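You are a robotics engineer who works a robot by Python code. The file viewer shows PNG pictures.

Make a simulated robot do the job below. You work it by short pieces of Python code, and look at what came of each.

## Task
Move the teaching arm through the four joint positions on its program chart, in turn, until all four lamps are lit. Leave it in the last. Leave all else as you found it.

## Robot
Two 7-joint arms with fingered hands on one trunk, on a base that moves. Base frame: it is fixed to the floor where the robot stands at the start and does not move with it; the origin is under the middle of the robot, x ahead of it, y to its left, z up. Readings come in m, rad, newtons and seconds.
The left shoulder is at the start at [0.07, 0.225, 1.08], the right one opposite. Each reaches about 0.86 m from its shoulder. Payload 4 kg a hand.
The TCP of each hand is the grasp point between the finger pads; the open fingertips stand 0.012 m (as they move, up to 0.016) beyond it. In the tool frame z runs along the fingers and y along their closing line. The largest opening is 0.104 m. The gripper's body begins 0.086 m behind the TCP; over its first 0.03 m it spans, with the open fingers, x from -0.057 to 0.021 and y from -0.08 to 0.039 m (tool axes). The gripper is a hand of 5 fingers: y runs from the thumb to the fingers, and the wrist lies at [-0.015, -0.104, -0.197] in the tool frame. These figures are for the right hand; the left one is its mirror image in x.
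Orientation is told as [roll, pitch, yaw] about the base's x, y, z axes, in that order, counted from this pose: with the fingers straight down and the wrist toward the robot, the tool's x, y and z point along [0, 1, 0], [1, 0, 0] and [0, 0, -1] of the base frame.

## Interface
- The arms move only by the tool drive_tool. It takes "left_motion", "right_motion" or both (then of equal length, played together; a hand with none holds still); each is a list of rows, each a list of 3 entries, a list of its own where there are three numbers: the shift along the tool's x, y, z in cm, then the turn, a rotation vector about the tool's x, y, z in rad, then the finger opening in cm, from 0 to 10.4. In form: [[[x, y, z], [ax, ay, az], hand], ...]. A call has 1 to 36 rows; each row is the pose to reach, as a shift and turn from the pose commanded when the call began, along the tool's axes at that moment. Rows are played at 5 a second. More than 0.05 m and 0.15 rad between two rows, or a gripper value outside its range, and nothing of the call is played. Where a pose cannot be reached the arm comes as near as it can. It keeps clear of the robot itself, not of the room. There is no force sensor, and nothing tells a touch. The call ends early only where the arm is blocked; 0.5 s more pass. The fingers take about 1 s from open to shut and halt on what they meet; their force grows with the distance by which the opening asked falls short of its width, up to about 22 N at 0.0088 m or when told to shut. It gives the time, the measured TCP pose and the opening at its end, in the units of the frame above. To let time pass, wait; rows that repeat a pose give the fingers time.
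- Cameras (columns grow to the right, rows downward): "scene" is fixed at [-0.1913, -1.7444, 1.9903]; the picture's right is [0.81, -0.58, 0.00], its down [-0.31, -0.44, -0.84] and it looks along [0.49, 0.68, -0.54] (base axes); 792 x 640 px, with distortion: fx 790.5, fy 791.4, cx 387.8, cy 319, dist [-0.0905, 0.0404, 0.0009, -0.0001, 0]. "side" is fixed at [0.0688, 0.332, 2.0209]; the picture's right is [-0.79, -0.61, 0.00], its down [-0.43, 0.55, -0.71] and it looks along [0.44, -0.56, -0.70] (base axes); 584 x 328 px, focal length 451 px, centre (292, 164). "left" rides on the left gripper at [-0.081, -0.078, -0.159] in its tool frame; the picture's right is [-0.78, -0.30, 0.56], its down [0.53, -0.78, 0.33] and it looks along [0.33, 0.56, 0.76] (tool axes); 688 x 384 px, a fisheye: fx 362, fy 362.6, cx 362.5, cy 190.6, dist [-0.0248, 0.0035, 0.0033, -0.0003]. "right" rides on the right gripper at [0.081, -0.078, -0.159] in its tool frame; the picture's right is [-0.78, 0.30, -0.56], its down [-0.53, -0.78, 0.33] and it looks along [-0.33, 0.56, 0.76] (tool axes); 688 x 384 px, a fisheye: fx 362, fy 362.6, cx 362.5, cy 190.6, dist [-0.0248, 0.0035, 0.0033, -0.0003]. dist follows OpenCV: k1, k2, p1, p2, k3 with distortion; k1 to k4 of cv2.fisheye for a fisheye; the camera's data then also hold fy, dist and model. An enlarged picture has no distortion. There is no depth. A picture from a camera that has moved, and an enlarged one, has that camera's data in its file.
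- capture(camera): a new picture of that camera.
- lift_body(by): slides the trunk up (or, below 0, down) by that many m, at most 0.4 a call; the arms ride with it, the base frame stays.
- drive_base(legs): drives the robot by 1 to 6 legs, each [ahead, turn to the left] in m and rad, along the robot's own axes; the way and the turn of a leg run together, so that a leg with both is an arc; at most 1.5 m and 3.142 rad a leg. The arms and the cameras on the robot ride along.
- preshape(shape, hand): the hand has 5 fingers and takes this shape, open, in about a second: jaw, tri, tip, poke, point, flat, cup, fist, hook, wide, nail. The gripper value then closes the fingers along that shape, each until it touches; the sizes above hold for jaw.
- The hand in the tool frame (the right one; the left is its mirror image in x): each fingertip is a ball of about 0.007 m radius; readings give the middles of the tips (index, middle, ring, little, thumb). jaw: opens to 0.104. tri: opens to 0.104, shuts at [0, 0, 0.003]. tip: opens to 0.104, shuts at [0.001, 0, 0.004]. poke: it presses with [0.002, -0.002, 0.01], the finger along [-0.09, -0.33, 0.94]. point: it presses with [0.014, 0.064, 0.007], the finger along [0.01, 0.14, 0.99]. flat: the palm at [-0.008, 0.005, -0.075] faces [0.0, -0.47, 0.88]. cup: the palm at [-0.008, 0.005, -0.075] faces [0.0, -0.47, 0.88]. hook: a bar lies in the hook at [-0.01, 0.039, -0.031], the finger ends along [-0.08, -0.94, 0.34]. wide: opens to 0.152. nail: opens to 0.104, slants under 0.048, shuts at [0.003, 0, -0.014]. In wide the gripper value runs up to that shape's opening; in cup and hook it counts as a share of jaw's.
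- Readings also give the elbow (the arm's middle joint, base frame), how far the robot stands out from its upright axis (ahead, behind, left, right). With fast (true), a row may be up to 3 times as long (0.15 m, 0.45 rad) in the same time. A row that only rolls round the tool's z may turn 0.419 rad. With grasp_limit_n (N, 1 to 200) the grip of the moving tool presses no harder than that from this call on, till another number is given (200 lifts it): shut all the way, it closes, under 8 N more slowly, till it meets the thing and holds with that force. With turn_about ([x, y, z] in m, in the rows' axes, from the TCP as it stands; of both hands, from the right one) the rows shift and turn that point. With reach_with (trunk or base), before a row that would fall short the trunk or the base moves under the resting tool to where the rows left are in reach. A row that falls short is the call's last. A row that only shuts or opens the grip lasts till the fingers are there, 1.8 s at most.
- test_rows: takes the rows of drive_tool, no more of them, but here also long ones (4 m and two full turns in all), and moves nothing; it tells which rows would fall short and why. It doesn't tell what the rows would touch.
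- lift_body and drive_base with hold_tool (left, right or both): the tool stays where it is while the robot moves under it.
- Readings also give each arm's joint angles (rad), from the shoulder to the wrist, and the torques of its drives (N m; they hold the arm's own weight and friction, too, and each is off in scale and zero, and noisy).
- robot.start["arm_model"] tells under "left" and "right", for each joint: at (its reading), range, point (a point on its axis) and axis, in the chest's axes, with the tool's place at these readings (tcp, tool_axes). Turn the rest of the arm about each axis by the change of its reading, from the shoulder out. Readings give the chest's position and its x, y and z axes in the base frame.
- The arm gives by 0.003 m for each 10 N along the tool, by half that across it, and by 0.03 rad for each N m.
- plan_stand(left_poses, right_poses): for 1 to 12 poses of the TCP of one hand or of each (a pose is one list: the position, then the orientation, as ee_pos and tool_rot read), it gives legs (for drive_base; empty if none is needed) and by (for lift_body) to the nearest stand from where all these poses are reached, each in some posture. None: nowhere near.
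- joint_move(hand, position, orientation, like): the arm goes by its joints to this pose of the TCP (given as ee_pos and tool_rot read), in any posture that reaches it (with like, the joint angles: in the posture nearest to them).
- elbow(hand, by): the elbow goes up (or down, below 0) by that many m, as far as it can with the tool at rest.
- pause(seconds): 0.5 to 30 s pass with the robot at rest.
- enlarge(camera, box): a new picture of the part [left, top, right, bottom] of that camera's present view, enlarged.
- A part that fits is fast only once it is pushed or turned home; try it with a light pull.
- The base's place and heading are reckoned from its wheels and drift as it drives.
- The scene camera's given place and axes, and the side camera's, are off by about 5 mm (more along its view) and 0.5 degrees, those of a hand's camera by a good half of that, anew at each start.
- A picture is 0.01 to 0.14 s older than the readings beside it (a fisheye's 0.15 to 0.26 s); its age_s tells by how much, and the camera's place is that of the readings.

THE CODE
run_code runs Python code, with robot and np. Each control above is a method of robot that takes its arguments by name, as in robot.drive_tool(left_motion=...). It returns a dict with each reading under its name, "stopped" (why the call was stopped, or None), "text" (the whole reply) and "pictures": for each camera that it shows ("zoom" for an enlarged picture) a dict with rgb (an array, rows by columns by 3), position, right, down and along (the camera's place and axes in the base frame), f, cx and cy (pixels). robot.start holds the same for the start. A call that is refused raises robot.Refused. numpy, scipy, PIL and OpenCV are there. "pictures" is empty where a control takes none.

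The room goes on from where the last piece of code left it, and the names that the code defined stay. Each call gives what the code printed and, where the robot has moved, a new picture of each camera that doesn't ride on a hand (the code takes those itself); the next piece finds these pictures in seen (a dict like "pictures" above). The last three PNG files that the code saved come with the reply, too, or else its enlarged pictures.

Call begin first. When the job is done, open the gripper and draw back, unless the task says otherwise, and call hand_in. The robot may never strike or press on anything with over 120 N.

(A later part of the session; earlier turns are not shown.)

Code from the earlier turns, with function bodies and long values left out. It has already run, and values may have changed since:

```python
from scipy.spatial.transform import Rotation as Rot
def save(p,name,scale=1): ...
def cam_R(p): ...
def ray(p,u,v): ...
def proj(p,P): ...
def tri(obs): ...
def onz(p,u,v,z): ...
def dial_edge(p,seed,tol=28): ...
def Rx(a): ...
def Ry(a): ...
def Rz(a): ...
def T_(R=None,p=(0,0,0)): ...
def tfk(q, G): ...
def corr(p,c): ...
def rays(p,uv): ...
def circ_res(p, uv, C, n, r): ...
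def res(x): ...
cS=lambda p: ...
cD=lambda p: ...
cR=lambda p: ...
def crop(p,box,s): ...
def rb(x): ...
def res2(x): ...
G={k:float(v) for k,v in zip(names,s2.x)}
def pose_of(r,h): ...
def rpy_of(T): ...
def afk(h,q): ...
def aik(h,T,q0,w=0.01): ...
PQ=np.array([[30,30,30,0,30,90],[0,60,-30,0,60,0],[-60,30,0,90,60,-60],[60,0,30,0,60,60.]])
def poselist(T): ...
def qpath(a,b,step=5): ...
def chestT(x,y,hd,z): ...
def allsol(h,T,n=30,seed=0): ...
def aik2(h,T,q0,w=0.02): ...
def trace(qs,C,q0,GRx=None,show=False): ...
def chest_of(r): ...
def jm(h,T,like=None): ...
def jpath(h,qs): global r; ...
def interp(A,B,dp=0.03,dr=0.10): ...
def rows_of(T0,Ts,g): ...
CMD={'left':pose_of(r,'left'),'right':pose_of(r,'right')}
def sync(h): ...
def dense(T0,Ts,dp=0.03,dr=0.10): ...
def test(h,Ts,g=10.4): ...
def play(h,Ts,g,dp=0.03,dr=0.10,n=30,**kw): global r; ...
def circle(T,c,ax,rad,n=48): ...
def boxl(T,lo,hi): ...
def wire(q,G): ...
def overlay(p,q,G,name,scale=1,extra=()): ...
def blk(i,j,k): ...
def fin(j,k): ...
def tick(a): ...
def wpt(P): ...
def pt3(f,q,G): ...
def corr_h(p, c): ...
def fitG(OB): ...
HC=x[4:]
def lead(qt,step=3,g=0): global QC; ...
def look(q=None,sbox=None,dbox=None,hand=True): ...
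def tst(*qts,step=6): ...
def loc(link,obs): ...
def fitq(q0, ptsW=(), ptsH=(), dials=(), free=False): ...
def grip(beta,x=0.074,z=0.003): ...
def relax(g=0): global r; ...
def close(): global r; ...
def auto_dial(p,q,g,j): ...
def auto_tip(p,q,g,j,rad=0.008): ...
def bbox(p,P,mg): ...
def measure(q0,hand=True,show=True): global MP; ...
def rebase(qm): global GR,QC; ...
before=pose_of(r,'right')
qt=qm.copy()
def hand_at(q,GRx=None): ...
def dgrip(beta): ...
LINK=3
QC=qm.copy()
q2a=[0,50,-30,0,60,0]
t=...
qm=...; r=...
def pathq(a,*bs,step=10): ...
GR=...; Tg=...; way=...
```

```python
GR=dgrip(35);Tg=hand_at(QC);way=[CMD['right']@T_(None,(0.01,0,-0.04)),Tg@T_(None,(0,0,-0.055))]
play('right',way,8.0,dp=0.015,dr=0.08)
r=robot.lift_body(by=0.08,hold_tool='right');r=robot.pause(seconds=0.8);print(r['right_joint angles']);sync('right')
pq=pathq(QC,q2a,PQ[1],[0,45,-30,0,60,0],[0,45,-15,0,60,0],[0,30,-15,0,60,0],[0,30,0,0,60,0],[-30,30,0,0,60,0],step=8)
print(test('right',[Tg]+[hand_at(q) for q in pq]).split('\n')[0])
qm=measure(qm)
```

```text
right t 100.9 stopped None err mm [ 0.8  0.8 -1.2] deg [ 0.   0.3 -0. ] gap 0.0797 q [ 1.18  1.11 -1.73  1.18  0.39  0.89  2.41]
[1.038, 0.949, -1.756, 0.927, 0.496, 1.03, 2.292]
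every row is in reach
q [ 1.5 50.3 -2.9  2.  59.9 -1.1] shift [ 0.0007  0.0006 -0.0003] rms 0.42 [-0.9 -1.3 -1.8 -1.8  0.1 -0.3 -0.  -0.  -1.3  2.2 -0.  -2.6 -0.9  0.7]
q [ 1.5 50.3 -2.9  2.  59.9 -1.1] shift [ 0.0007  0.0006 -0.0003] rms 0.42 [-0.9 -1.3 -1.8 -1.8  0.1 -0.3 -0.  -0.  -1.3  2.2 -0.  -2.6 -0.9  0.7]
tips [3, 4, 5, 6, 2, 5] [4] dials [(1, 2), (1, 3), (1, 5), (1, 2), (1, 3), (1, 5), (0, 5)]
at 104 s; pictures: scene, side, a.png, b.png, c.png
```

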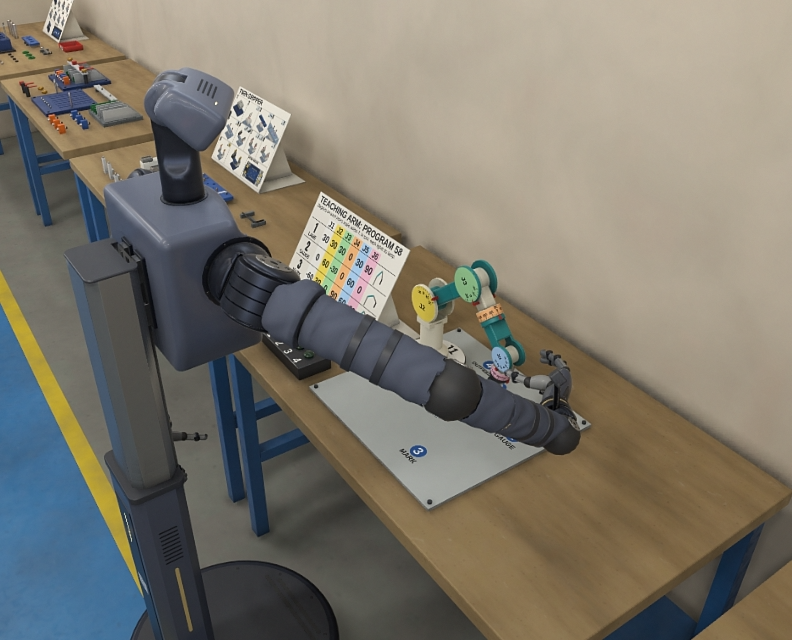

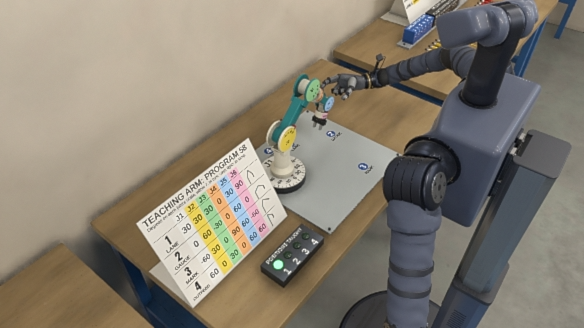

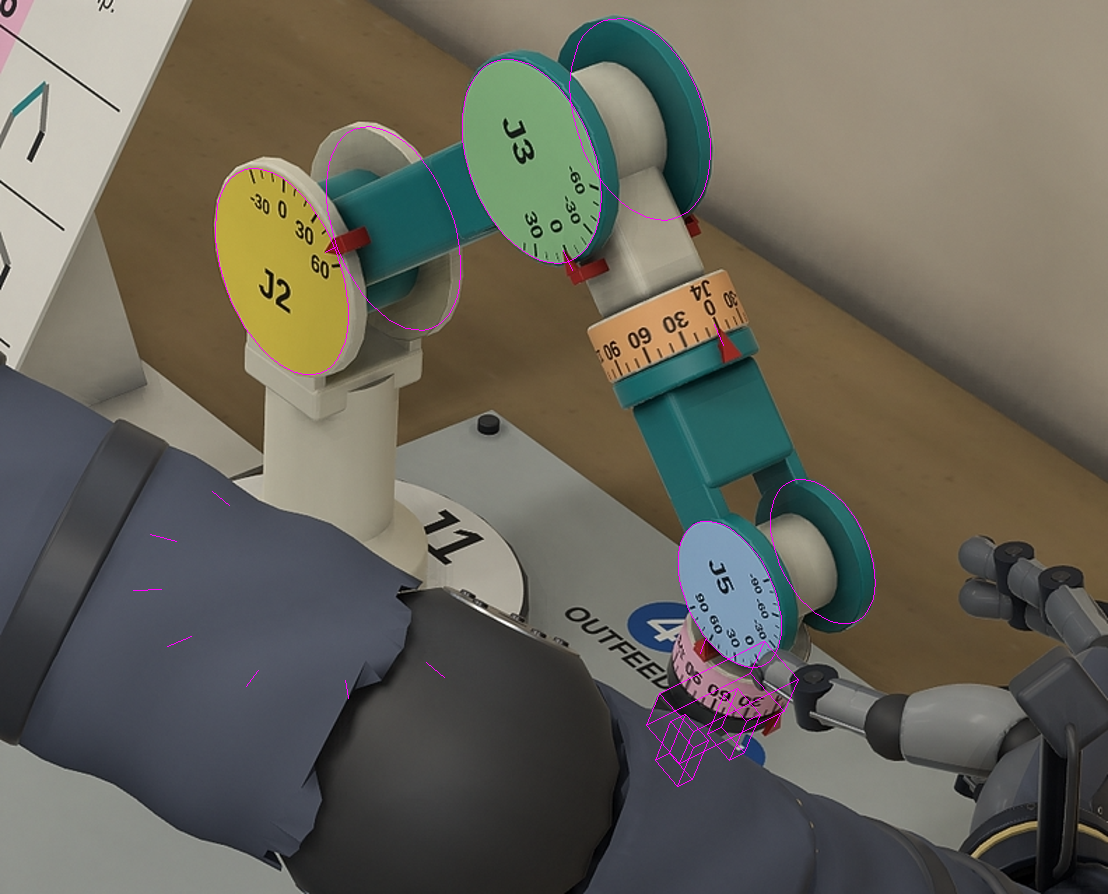

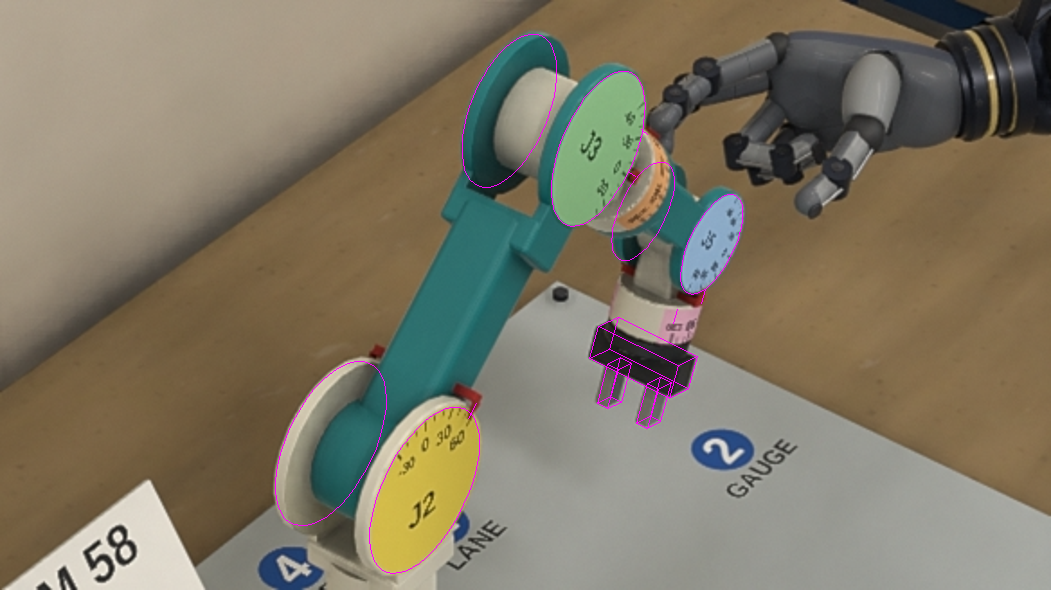

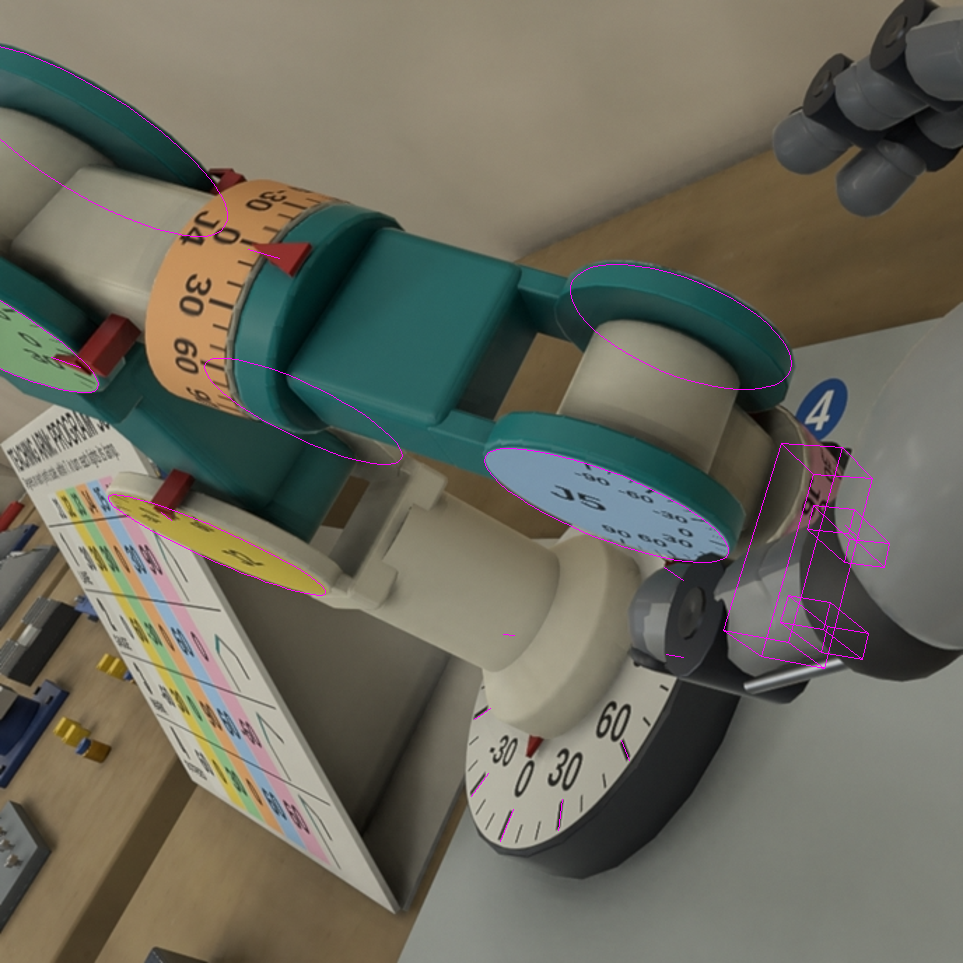

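```python
QC=qm.copy();Tg=hand_at(QC)
play('right',[Tg],7.6,dp=0.012)
close()
overlay(corr_h(robot.capture(camera='right')['pictures']['right'],HC),QC,G,'d.png',1.5)
qt=np.array([0.5,50.3,-17,1,60,-1.])
lead(qt,step=1.2);r=robot.pause(seconds=0.6);print(r['right_fingertips'],r['right_joint torques'])
qm=measure(qt)
```

```text
right t 105.0 stopped None err mm [-1.7 -0.4  0.8] deg [-0.  -0.1  0.2] gap 0.0763 q [ 1.02  0.94 -1.72  1.08  0.52  0.87  2.21]
right t 106.3 stopped None err mm [-1.9 -0.2  0.9] deg [-0.  -0.1  0.2] gap 0.0577 q [ 1.02  0.94 -1.72  1.08  0.52  0.87  2.21]
right t 108.0 stopped None err mm [-1.6 -0.2  1.1] deg [-0.  -0.1  0.2] gap 0.0364 q [ 1.02  0.94 -1.72  1.08  0.52  0.87  2.21]
tips [[0.0078, 0.0261, 0.0044], [-0.0088, 0.0257, 0.0039], [-0.0248, -0.0064, -0.065], [-0.0374, -0.0068, -0.0706], [0.0005, -0.0273, 0.0037]] 0.0359
right t 111.5 stopped None err mm [-0.9  1.2  1.7] deg [-0.3 -0.1  0. ] gap 0.0349 q [ 1.24  1.1  -1.83  1.3   0.3   0.63  2.31]
[[0.0078, 0.0261, 0.0044], [-0.0088, 0.0257, 0.0039], [-0.0246, -0.0048, -0.0652], [-0.0374, -0.0068, -0.0706], [-0.0008, -0.0267, 0.0029]] [15.46, 4.23, 5.98, -0.33, 1.37, 0.73, 0.03]
q [  0.9  50.3 -16.7   2.1  59.8  -1. ] shift [0.0007 0.0012 0.0003] rms 0.46 [-1.4 -1.2 -1.8 -1.5  0.1 -0.8 -1.8  2.5 -0.2 -2.6 -0.7  1.2]
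q [  0.9  50.3 -16.7   2.1  59.8  -1. ] shift [0.0007 0.0012 0.0003] rms 0.46 [-1.4 -1.2 -1.8 -1.5  0.1 -0.8 -1.8  2.5 -0.2 -2.6 -0.7  1.2]
tips [3, 4, 5, 2, 5] [4] dials [(1, 2), (1, 3), (1, 5), (1, 2), (1, 3), (1, 5), (0, 5)]
at 112 s; pictures: scene, side, a.png, b.png, c.png
```

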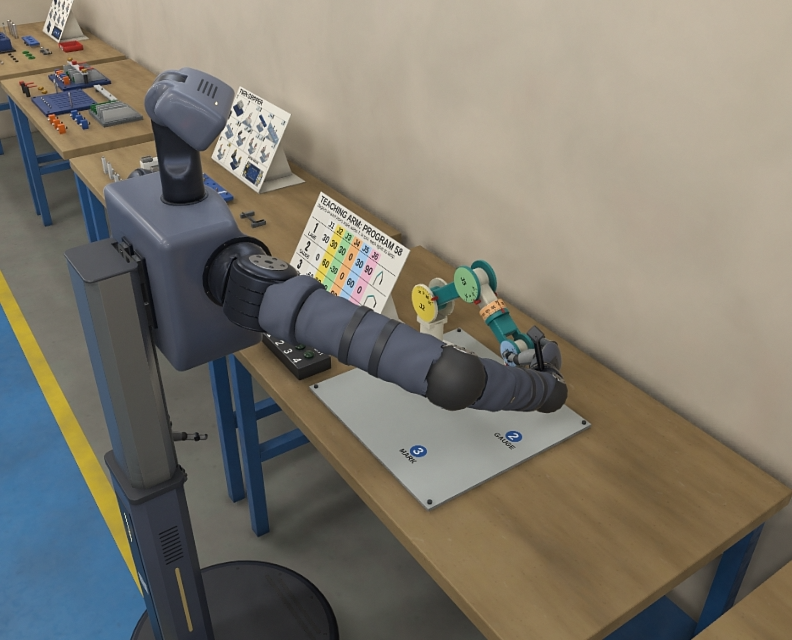

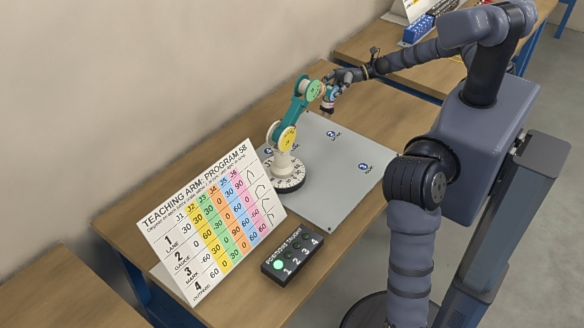

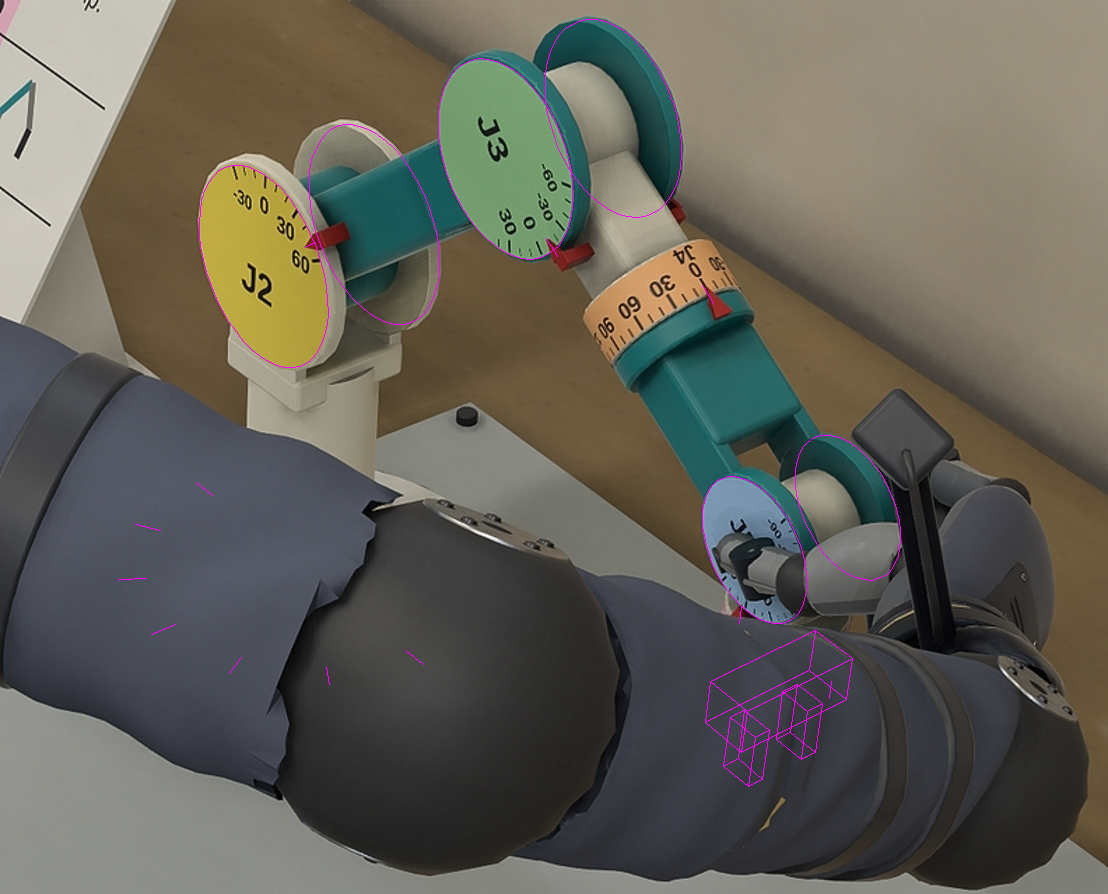

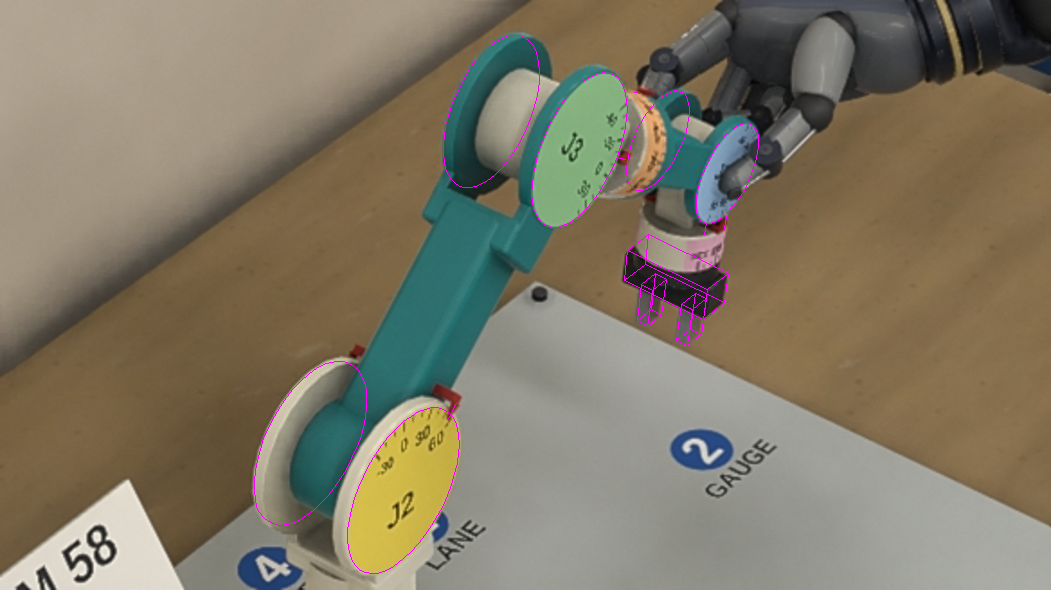

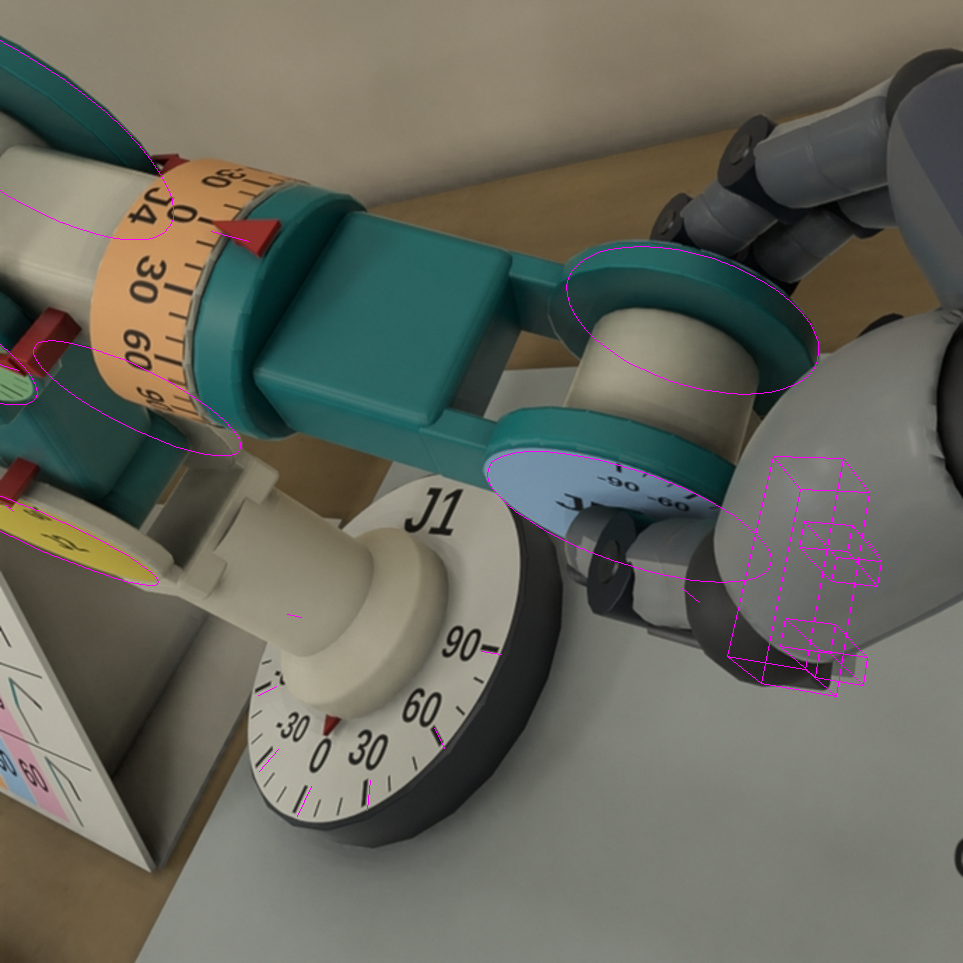

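```python
def lamps(name='c.png'):
    p=robot.enlarge(camera='side',box=[245,215,342,290])['pictures']['zoom'];save(p,name);return p
if tst([0,50.3,-30,0,60,-1],[0,60,-30,0,60,-1],step=3):
    lead([0,50.3,-30,0,60,-1],step=1.2) and lead([0,60,-30,0,60,-1],step=0.9)
r=robot.pause(seconds=1.5);print(r['right_fingertips'],r['right_joint torques'])
qm=measure(QC);lamps()
```

```text
every row is in reach
right t 115.0 stopped None err mm [-0.9  1.1  1.9] deg [-0.5 -0.3  0.1] gap 0.0345 q [ 1.58  1.18 -2.07  1.47 -0.04  0.47  2.59]
right t 117.7 stopped None err mm [6.4 0.2 1.5] deg [ 0.  -0.3 -0.5] gap 0.0342 q [ 1.26  1.11 -1.86  1.26  0.24  0.66  2.34]
[[0.0091, 0.0253, 0.0044], [-0.0088, 0.0257, 0.0039], [-0.0254, -0.0036, -0.0647], [-0.0374, -0.0068, -0.0706], [0.0004, -0.028, 0.0023]] [11.9, 4.51, 3.78, -1.57, 0.25, -0.18, -0.17]
q [ -0.1  57.6 -27.7   0.3  64.8  -1. ] shift [ 0.0018 -0.0008 -0.    ] rms 0.46 [-0.5 -0.9 -1.3 -1.5 -1.4  1.6 -0.8 -1.8 -0.1  0.1]
q [ -0.2  57.4 -27.6   1.   64.   -1. ] shift [ 0.0021  0.0003 -0.0008] rms 0.46 [-0.8 -1.2 -1.9 -1.7 -1.5  1.6 -0.8 -1.7 -0.8  0.9]
tips [3, 4, 2, 5] [4] dials [(1, 2), (1, 3), (1, 5), (1, 2), (1, 3), (1, 5), (0, 5)]
at 119 s; pictures: scene, side, a.png, b.png, c.png
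```

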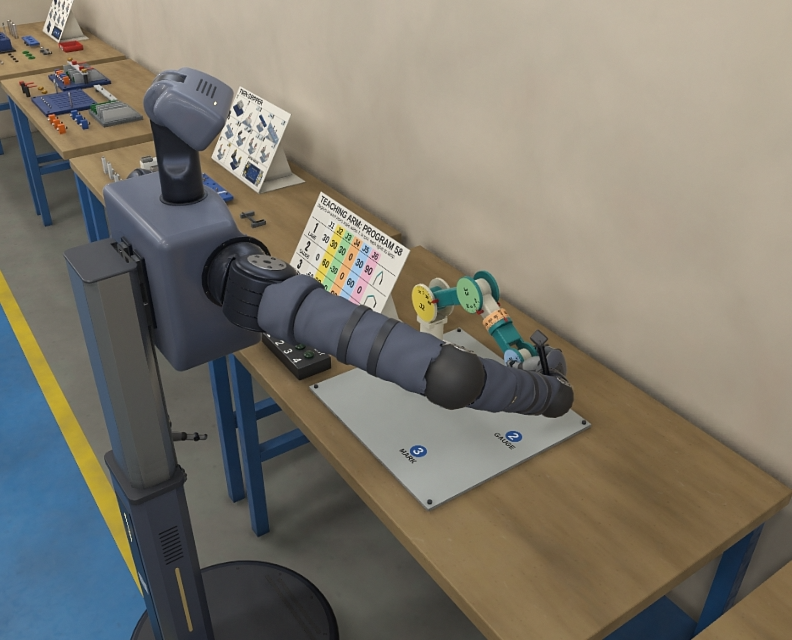

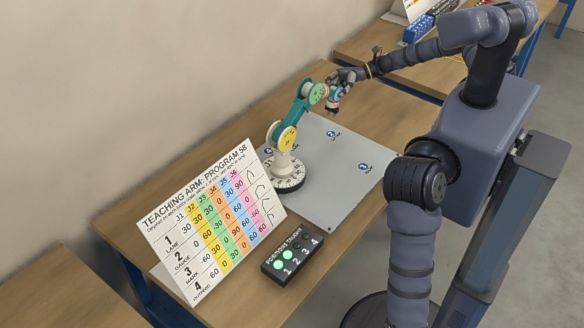

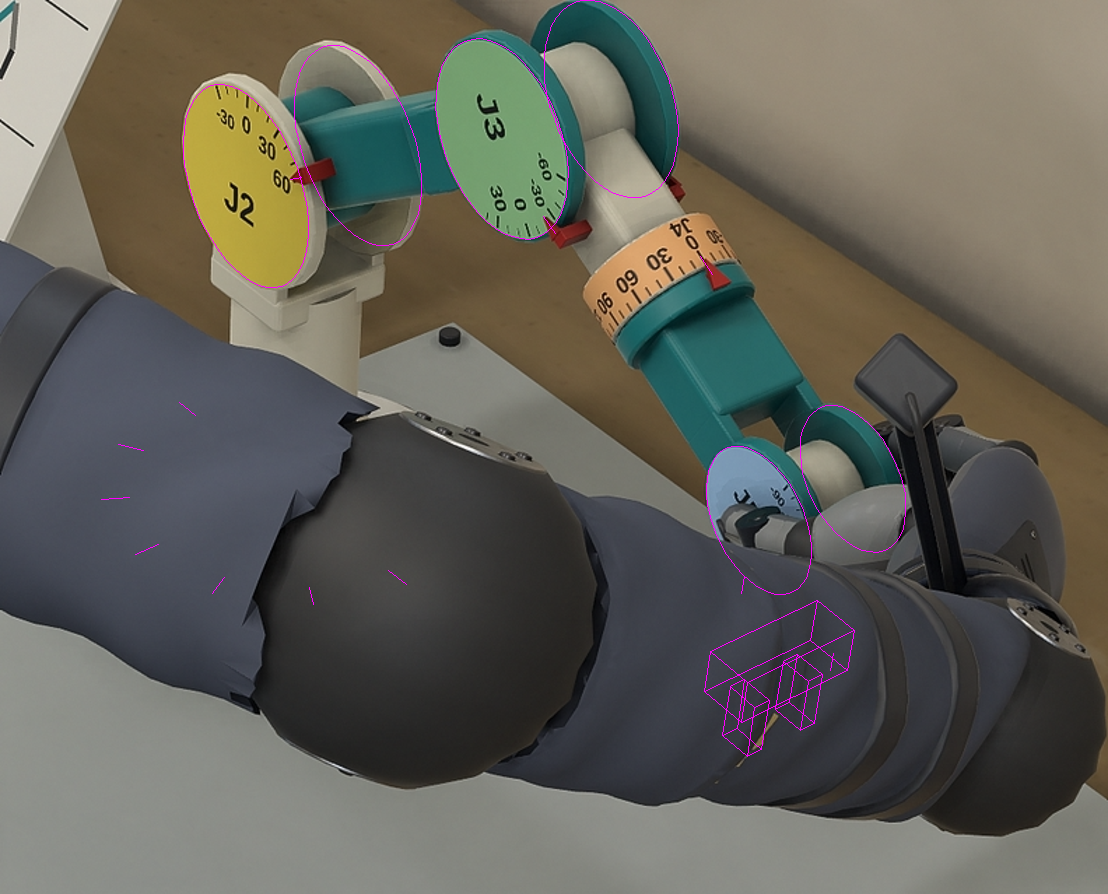

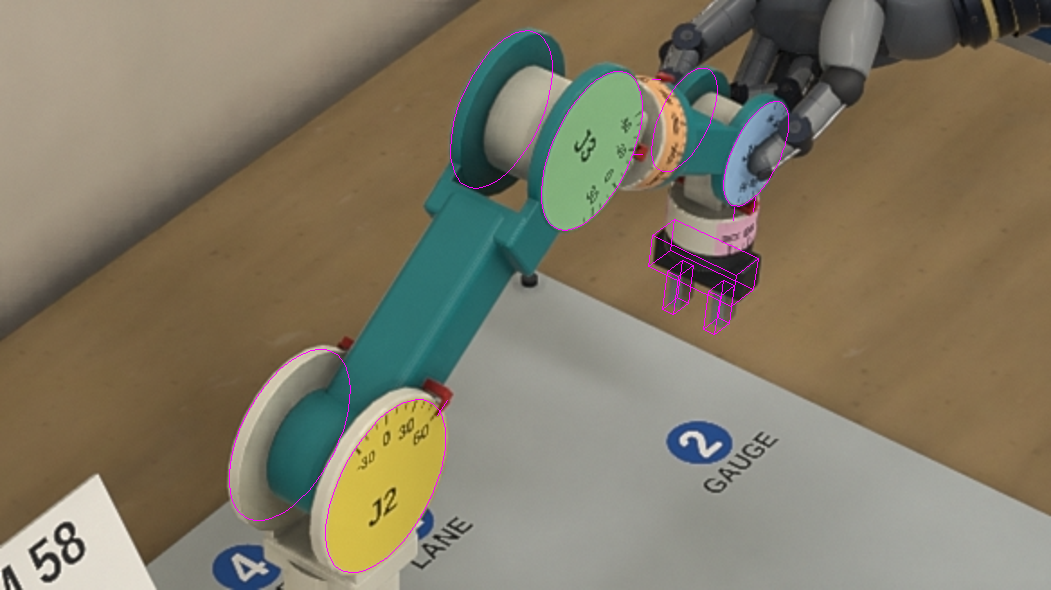

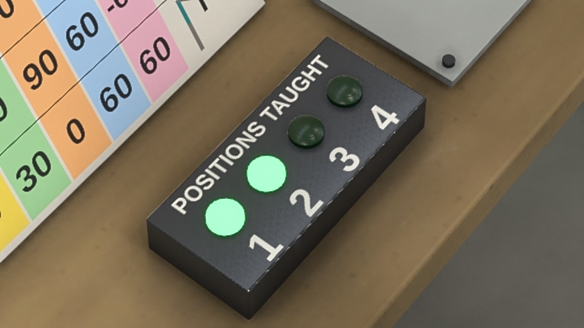

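```python
steps=[[0,48,-30,0,60,-1],[0,48,-14,0,60,-1],[0,37,-14,0,60,-1],[0,37,1,0,60,-1],[0,29,1,0,60,-1]]
tst(*steps,[-60,29,1,0,60,-1],step=5)
if tst(*steps,step=3):
    for s_ in steps:
        if not lead(s_,step=1.2): break
r=robot.pause(seconds=0.7);print(r['right_fingertips'],r['right_joint torques'])
qm=measure(QC)
```

```text
right hand would fall short: row 24, 25, 26, 27 (row 24: joint 4 at its end (1 is at the shoulder); short by 0.018 m and 0.07 rad; the last pose is in reach with the trunk moved by 0.05 m; with reach_with the robot looks for a place from which the rows are in reach)
every row is in reach
right t 121.5 stopped None err mm [-3.3 -0.1  0.3] deg [ 0.  -0.5  0.4] gap 0.0346 q [ 1.69  1.19 -2.14  1.51 -0.15  0.44  2.71]
right t 124.6 stopped None err mm [-1.3  0.8 -4.3] deg [-0.5 -0.2  0.4] gap 0.0346 q [ 1.24  1.12 -1.82  1.33  0.27  0.62  2.36]
right t 126.9 stopped None err mm [-3.6  1.  -3.4] deg [-0.3 -0.4  0.4] gap 0.0341 q [ 1.62  1.18 -2.07  1.54 -0.04  0.42  2.65]
right t 130.0 stopped None err mm [-4.7 -0.9 -5.5] deg [-0.6 -0.5  0.3] gap 0.034 q [ 1.19  1.1  -1.75  1.4   0.33  0.57  2.32]
right t 131.7 stopped None err mm [-4.6  1.  -4.3] deg [-0.4 -0.6  0.2] gap 0.0339 q [ 1.44  1.15 -1.91  1.54  0.13  0.41  2.51]
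[[0.0077, 0.0253, 0.0041], [-0.0091, 0.026, 0.0047], [-0.0254, -0.0036, -0.0647], [-0.0374, -0.0068, -0.0706], [-0.0005, -0.0274, 0.0028]] [16.06, -3.2, 7.55, 5.53, 1.47, 1.66, 0.2]
q [ 0.2 31.4 -2.4  1.4 62.4 -1. ] shift [0.0015 0.0001 0.    ] rms 0.44 [-0.9 -0.2 -1.4  2.4 -1.  -2.6]
q [ 0.2 31.4 -2.3  1.2 59.6 -1. ] shift [ 0.0017  0.0007 -0.0004] rms 0.49 [-0.6 -0.1 -1.2 -1.2 -1.9 -1.2  0.  -0.9 -1.4  2.4 -0.3 -3.  -0.8  1. ]
tips [2, 3, 4, 5, 2, 5] [4] dials [(1, 2), (1, 3), (1, 5), (1, 2), (1, 3), (1, 5), (0, 5)]
at 132 s; pictures: scene, side, a.png, b.png, c.png
```

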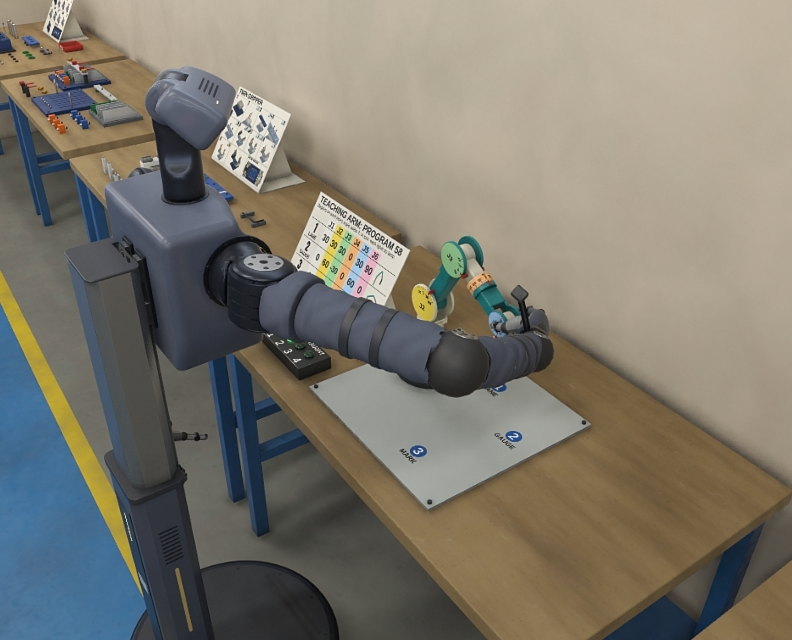

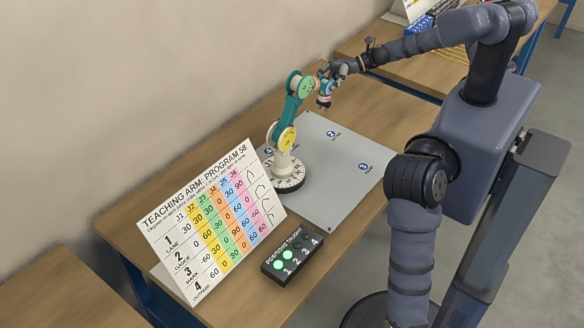

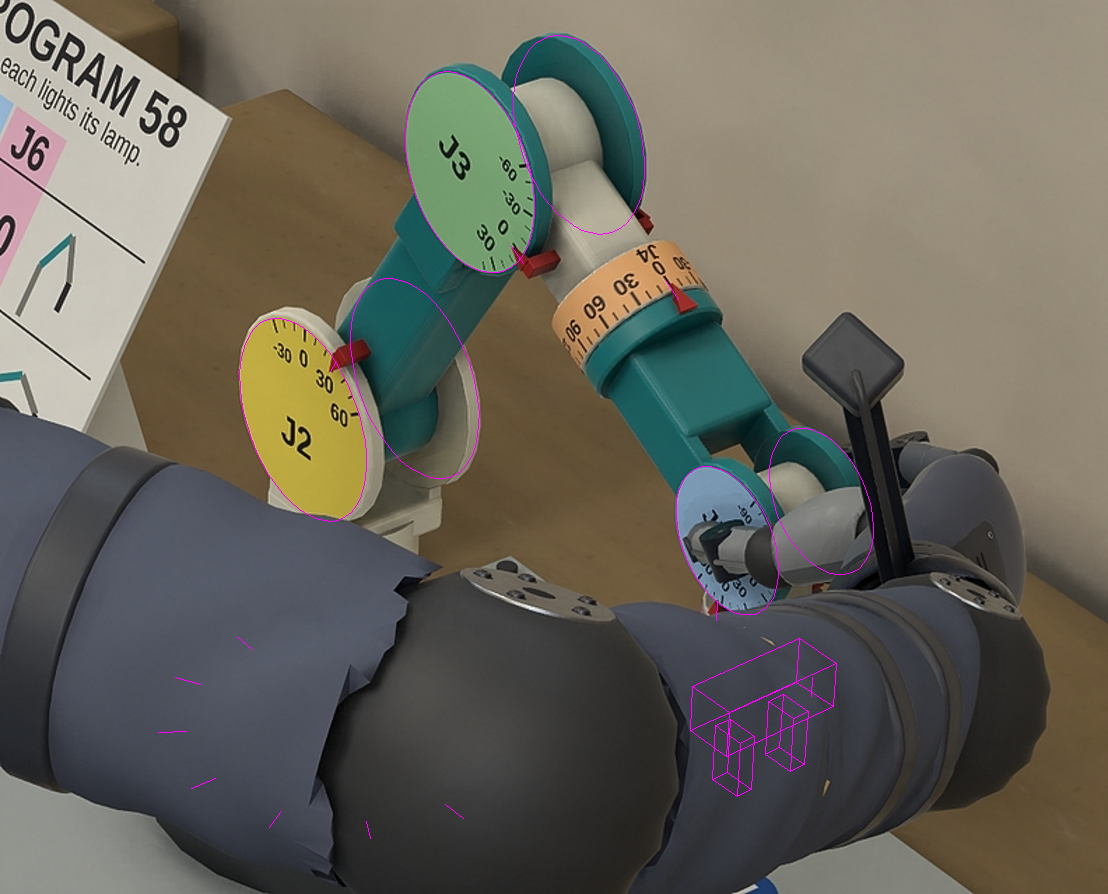

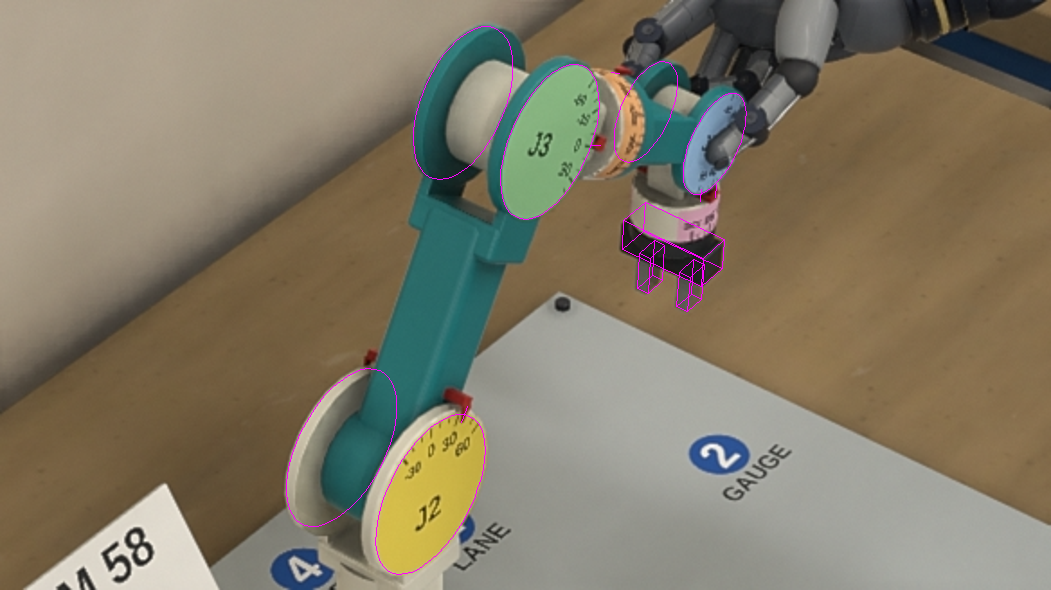

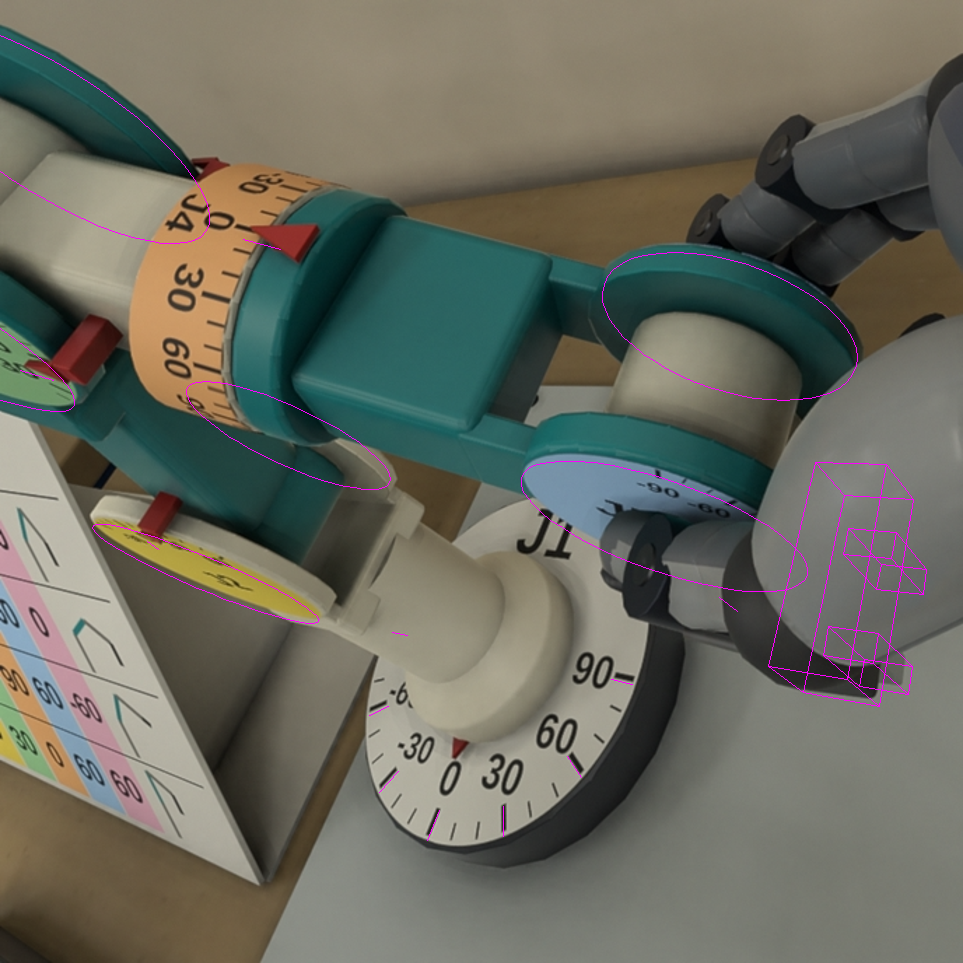

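```python
lead(QC+[0,-1.2,2.2,0,0,0],step=1)
relax();r=robot.pause(seconds=0.5);before=pose_of(r,'right')
r=robot.drive_base(legs=[[-0.11,0]],hold_tool='right');r=robot.pause(seconds=1.0);print(r['stopped'],r['robot x, y, heading'],np.linalg.inv(before)@pose_of(r,'right'),r['right_joint angles'])
sync('right')
qm=measure([0,30,0,1,60,-1])
rebase=None
def rebase(qm):
    global GR,QC
    QC=np.array(qm,float);GR=np.linalg.inv(tfk(QC,G)[LINK])@CMD['right'];print('grip',GR[:3,3],np.degrees(Rot.from_matrix(grip(0)[:3,:3].T@GR[:3,:3]).as_rotvec()))
rebase(qm);tst([-61,30,0,0,60,-1],step=4)
```

```text
right t 133.3 stopped None err mm [-4.1  0.1 -7.5] deg [-0.5 -0.9  0.2] gap 0.0342 q [ 1.42  1.14 -1.9   1.54  0.15  0.41  2.5 ]
right t 134.6 stopped None err mm [-1.1  0.7 -0.6] deg [-0.1 -0.3  0.1] gap 0.0339 q [ 1.42  1.15 -1.9   1.54  0.14  0.41  2.5 ]
None [0.0655, -0.5418, 0.005] [[ 1.      0.0027  0.001  -0.001 ]
 [-0.0027  1.     -0.001  -0.0018]
 [-0.001   0.001   1.     -0.0002]
 [ 0.      0.      0.      1.    ]] [1.417, 0.813, -1.902, 0.986, 0.155, 0.635, 2.608]
q [-0.4 30.8 -1.4  1.2 62.2 -1. ] shift [ 0.0004  0.0004 -0.0014] rms 0.46 [-1.1 -0.4 -1.4 -1.  -1.9 -1.5 -0.6  1.8 -0.9 -2.2 -0.9  1.1]
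q [-0.4 30.8 -1.4  1.2 62.1 -1. ] shift [ 0.0004  0.0004 -0.0014] rms 0.46 [-1.1 -0.4 -1.4 -1.  -1.9 -1.5 -0.6  1.8 -0.9 -2.2 -0.9  1.1]
tips [2, 3, 4, 2, 5] [4] dials [(1, 2), (1, 3), (1, 5), (1, 2), (1, 3), (1, 5), (0, 5)]
grip [ 0.1709  0.0006 -0.0012] [ 0.9246 35.5053  0.518 ]
every row is in reach
at 139 s; pictures: scene, side, a.png, b.png, c.png
```

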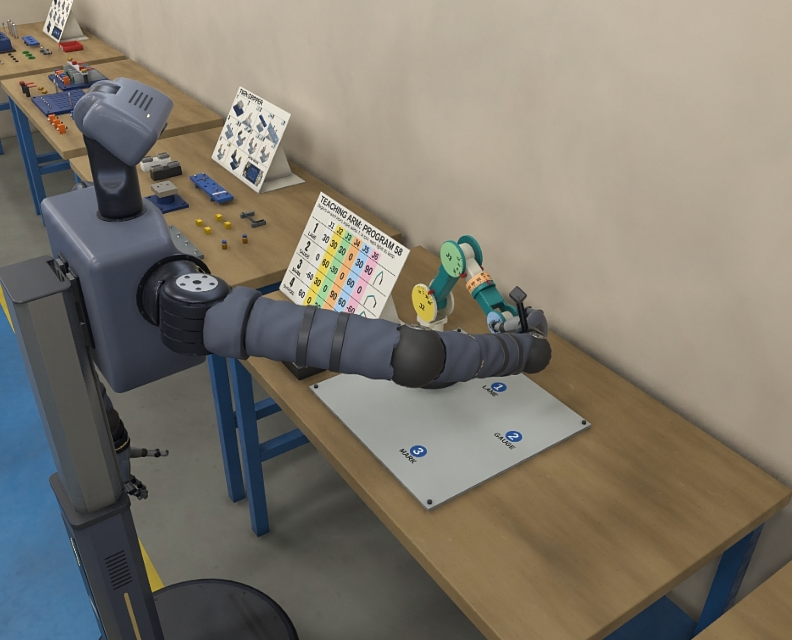

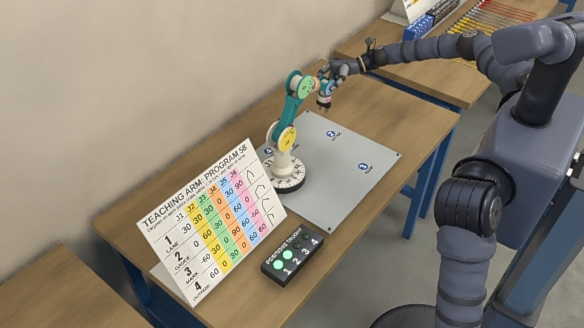

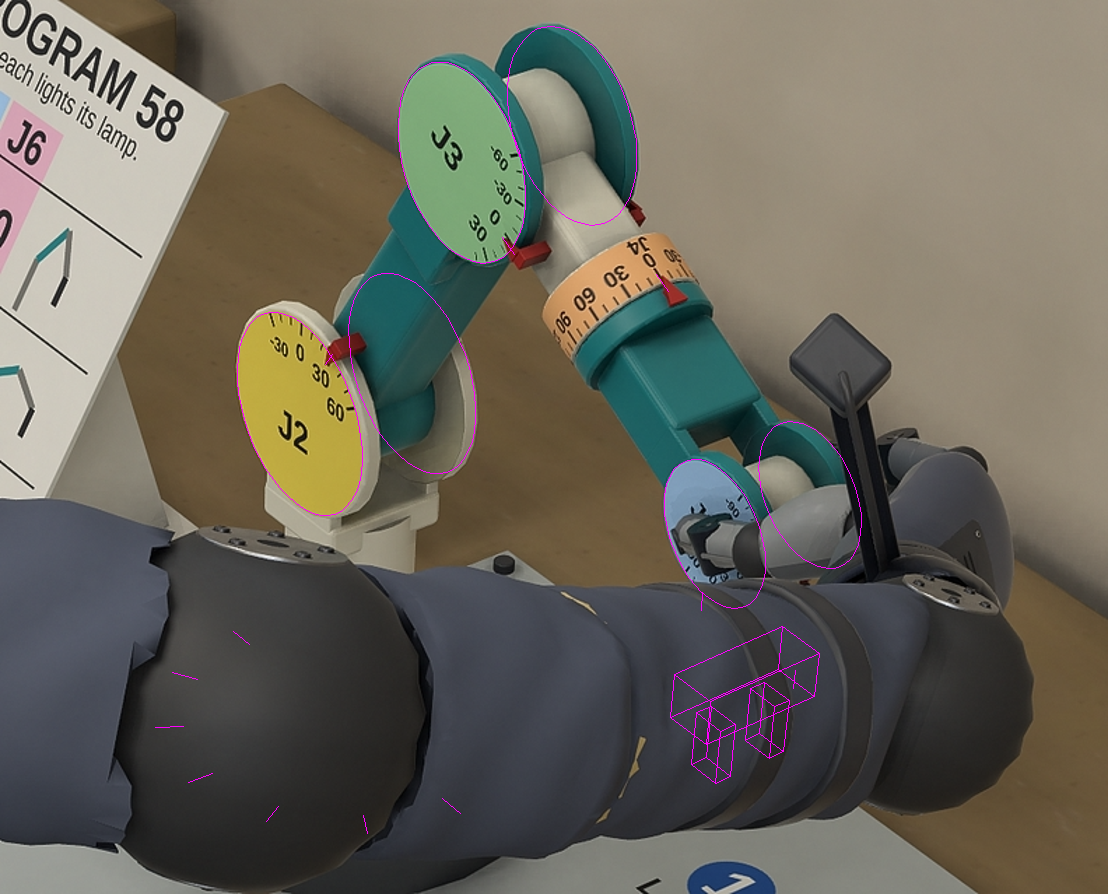

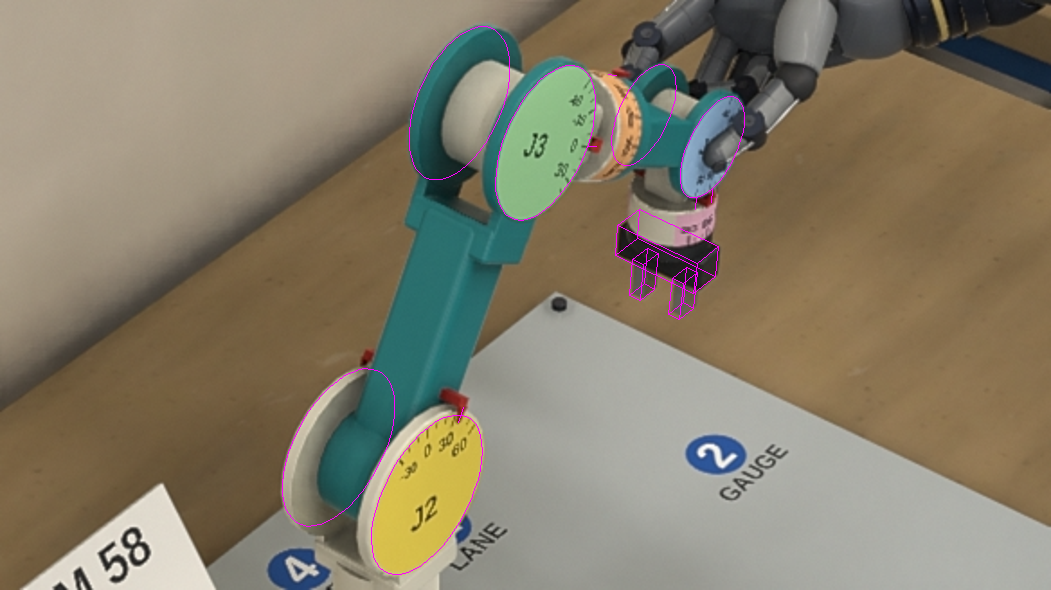

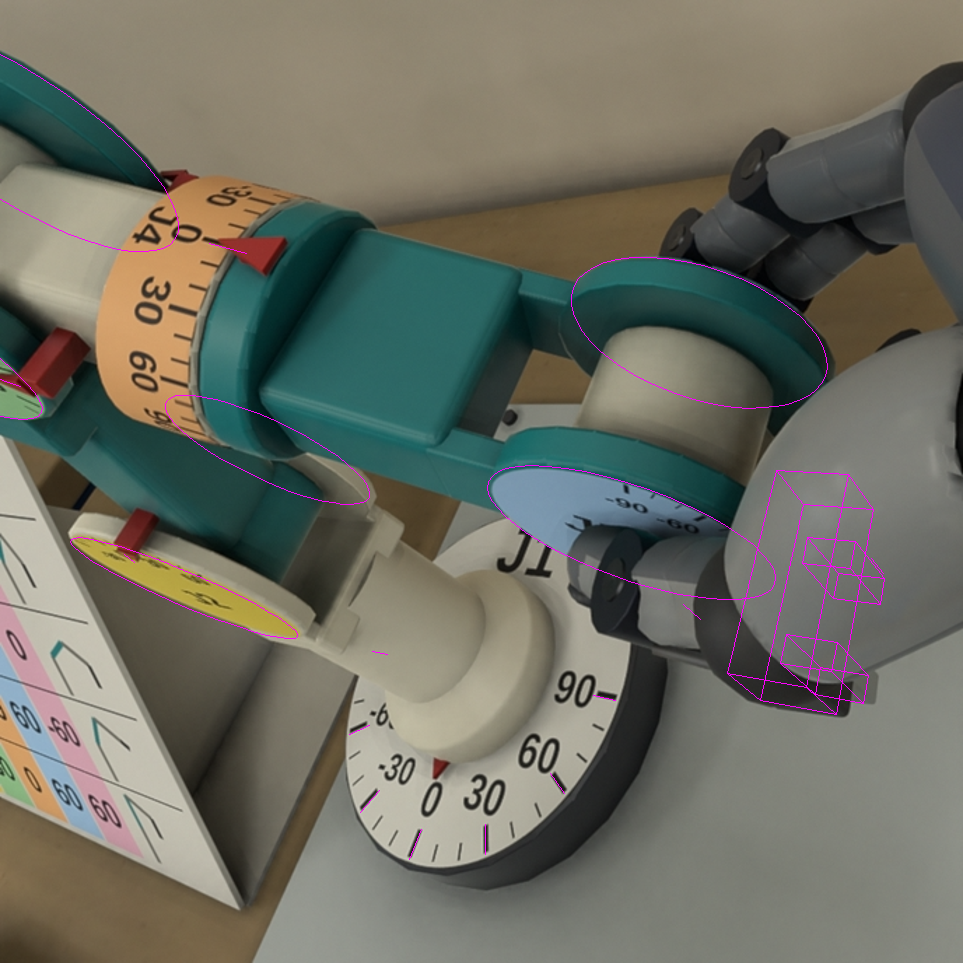

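```python
lead([-30,30.4,-0.7,0.5,60,-1],step=2.2) and lead([-61,30,0,0,60,-1],step=2.2)
r=robot.pause(seconds=0.7);print(r['right_fingertips'],r['right_joint torques'],r['right_elbow'])
qm=measure(QC)
```

```text
right t 142.0 stopped None err mm [-0.1  0.4 -1.3] deg [-0.6 -0.5 -0. ] gap 0.0344 q [ 0.77  1.16 -1.17  2.   -0.02 -0.5   2.61]
right t 145.4 stopped None err mm [ 0.3 -0.8 -2.8] deg [-0.3 -0.4 -0.3] gap 0.0344 q [ 0.54  0.64 -1.18  2.31 -0.48 -1.68  2.64]
[[0.009, 0.0247, 0.0046], [-0.0091, 0.026, 0.0047], [-0.0254, -0.0036, -0.0647], [-0.0374, -0.0068, -0.0706], [0.0004, -0.0267, 0.0032]] [10.75, 0.9, 3.42, 6.52, -1.56, 0.96, 0.0] [0.2845, -0.9454, 1.1249]
q [-61.1  30.7  -1.1   0.5  57.6  -6.9] shift [ 0.0027 -0.0011  0.0003] rms 0.57 [ 0.2 -1.3  1.1 -0.9  0.2 -1.3 -0.4 -0.  -3.1 -2.3 -4.7 -1.7  0.4 -1.6
 -0.5  0.7]
q [-61.   30.7  -0.8  -1.   56.8  -8.7] shift [ 0.0006 -0.0011  0.0014] rms 0.7 [ 0.3 -1.1  1.9 -0.4 -0.4 -5.3  0.1 -0.8 -0.3 -0.  -3.1 -2.3 -4.6 -2.
  0.7 -1.3  0.   0.1]
tips [3, 4, 5, 6, 2, 3, 4, 5] [4] dials [(1, 2), (1, 3), (1, 2), (1, 3), (1, 5)]
at 146 s; pictures: scene, side, a.png, b.png, c.png
```

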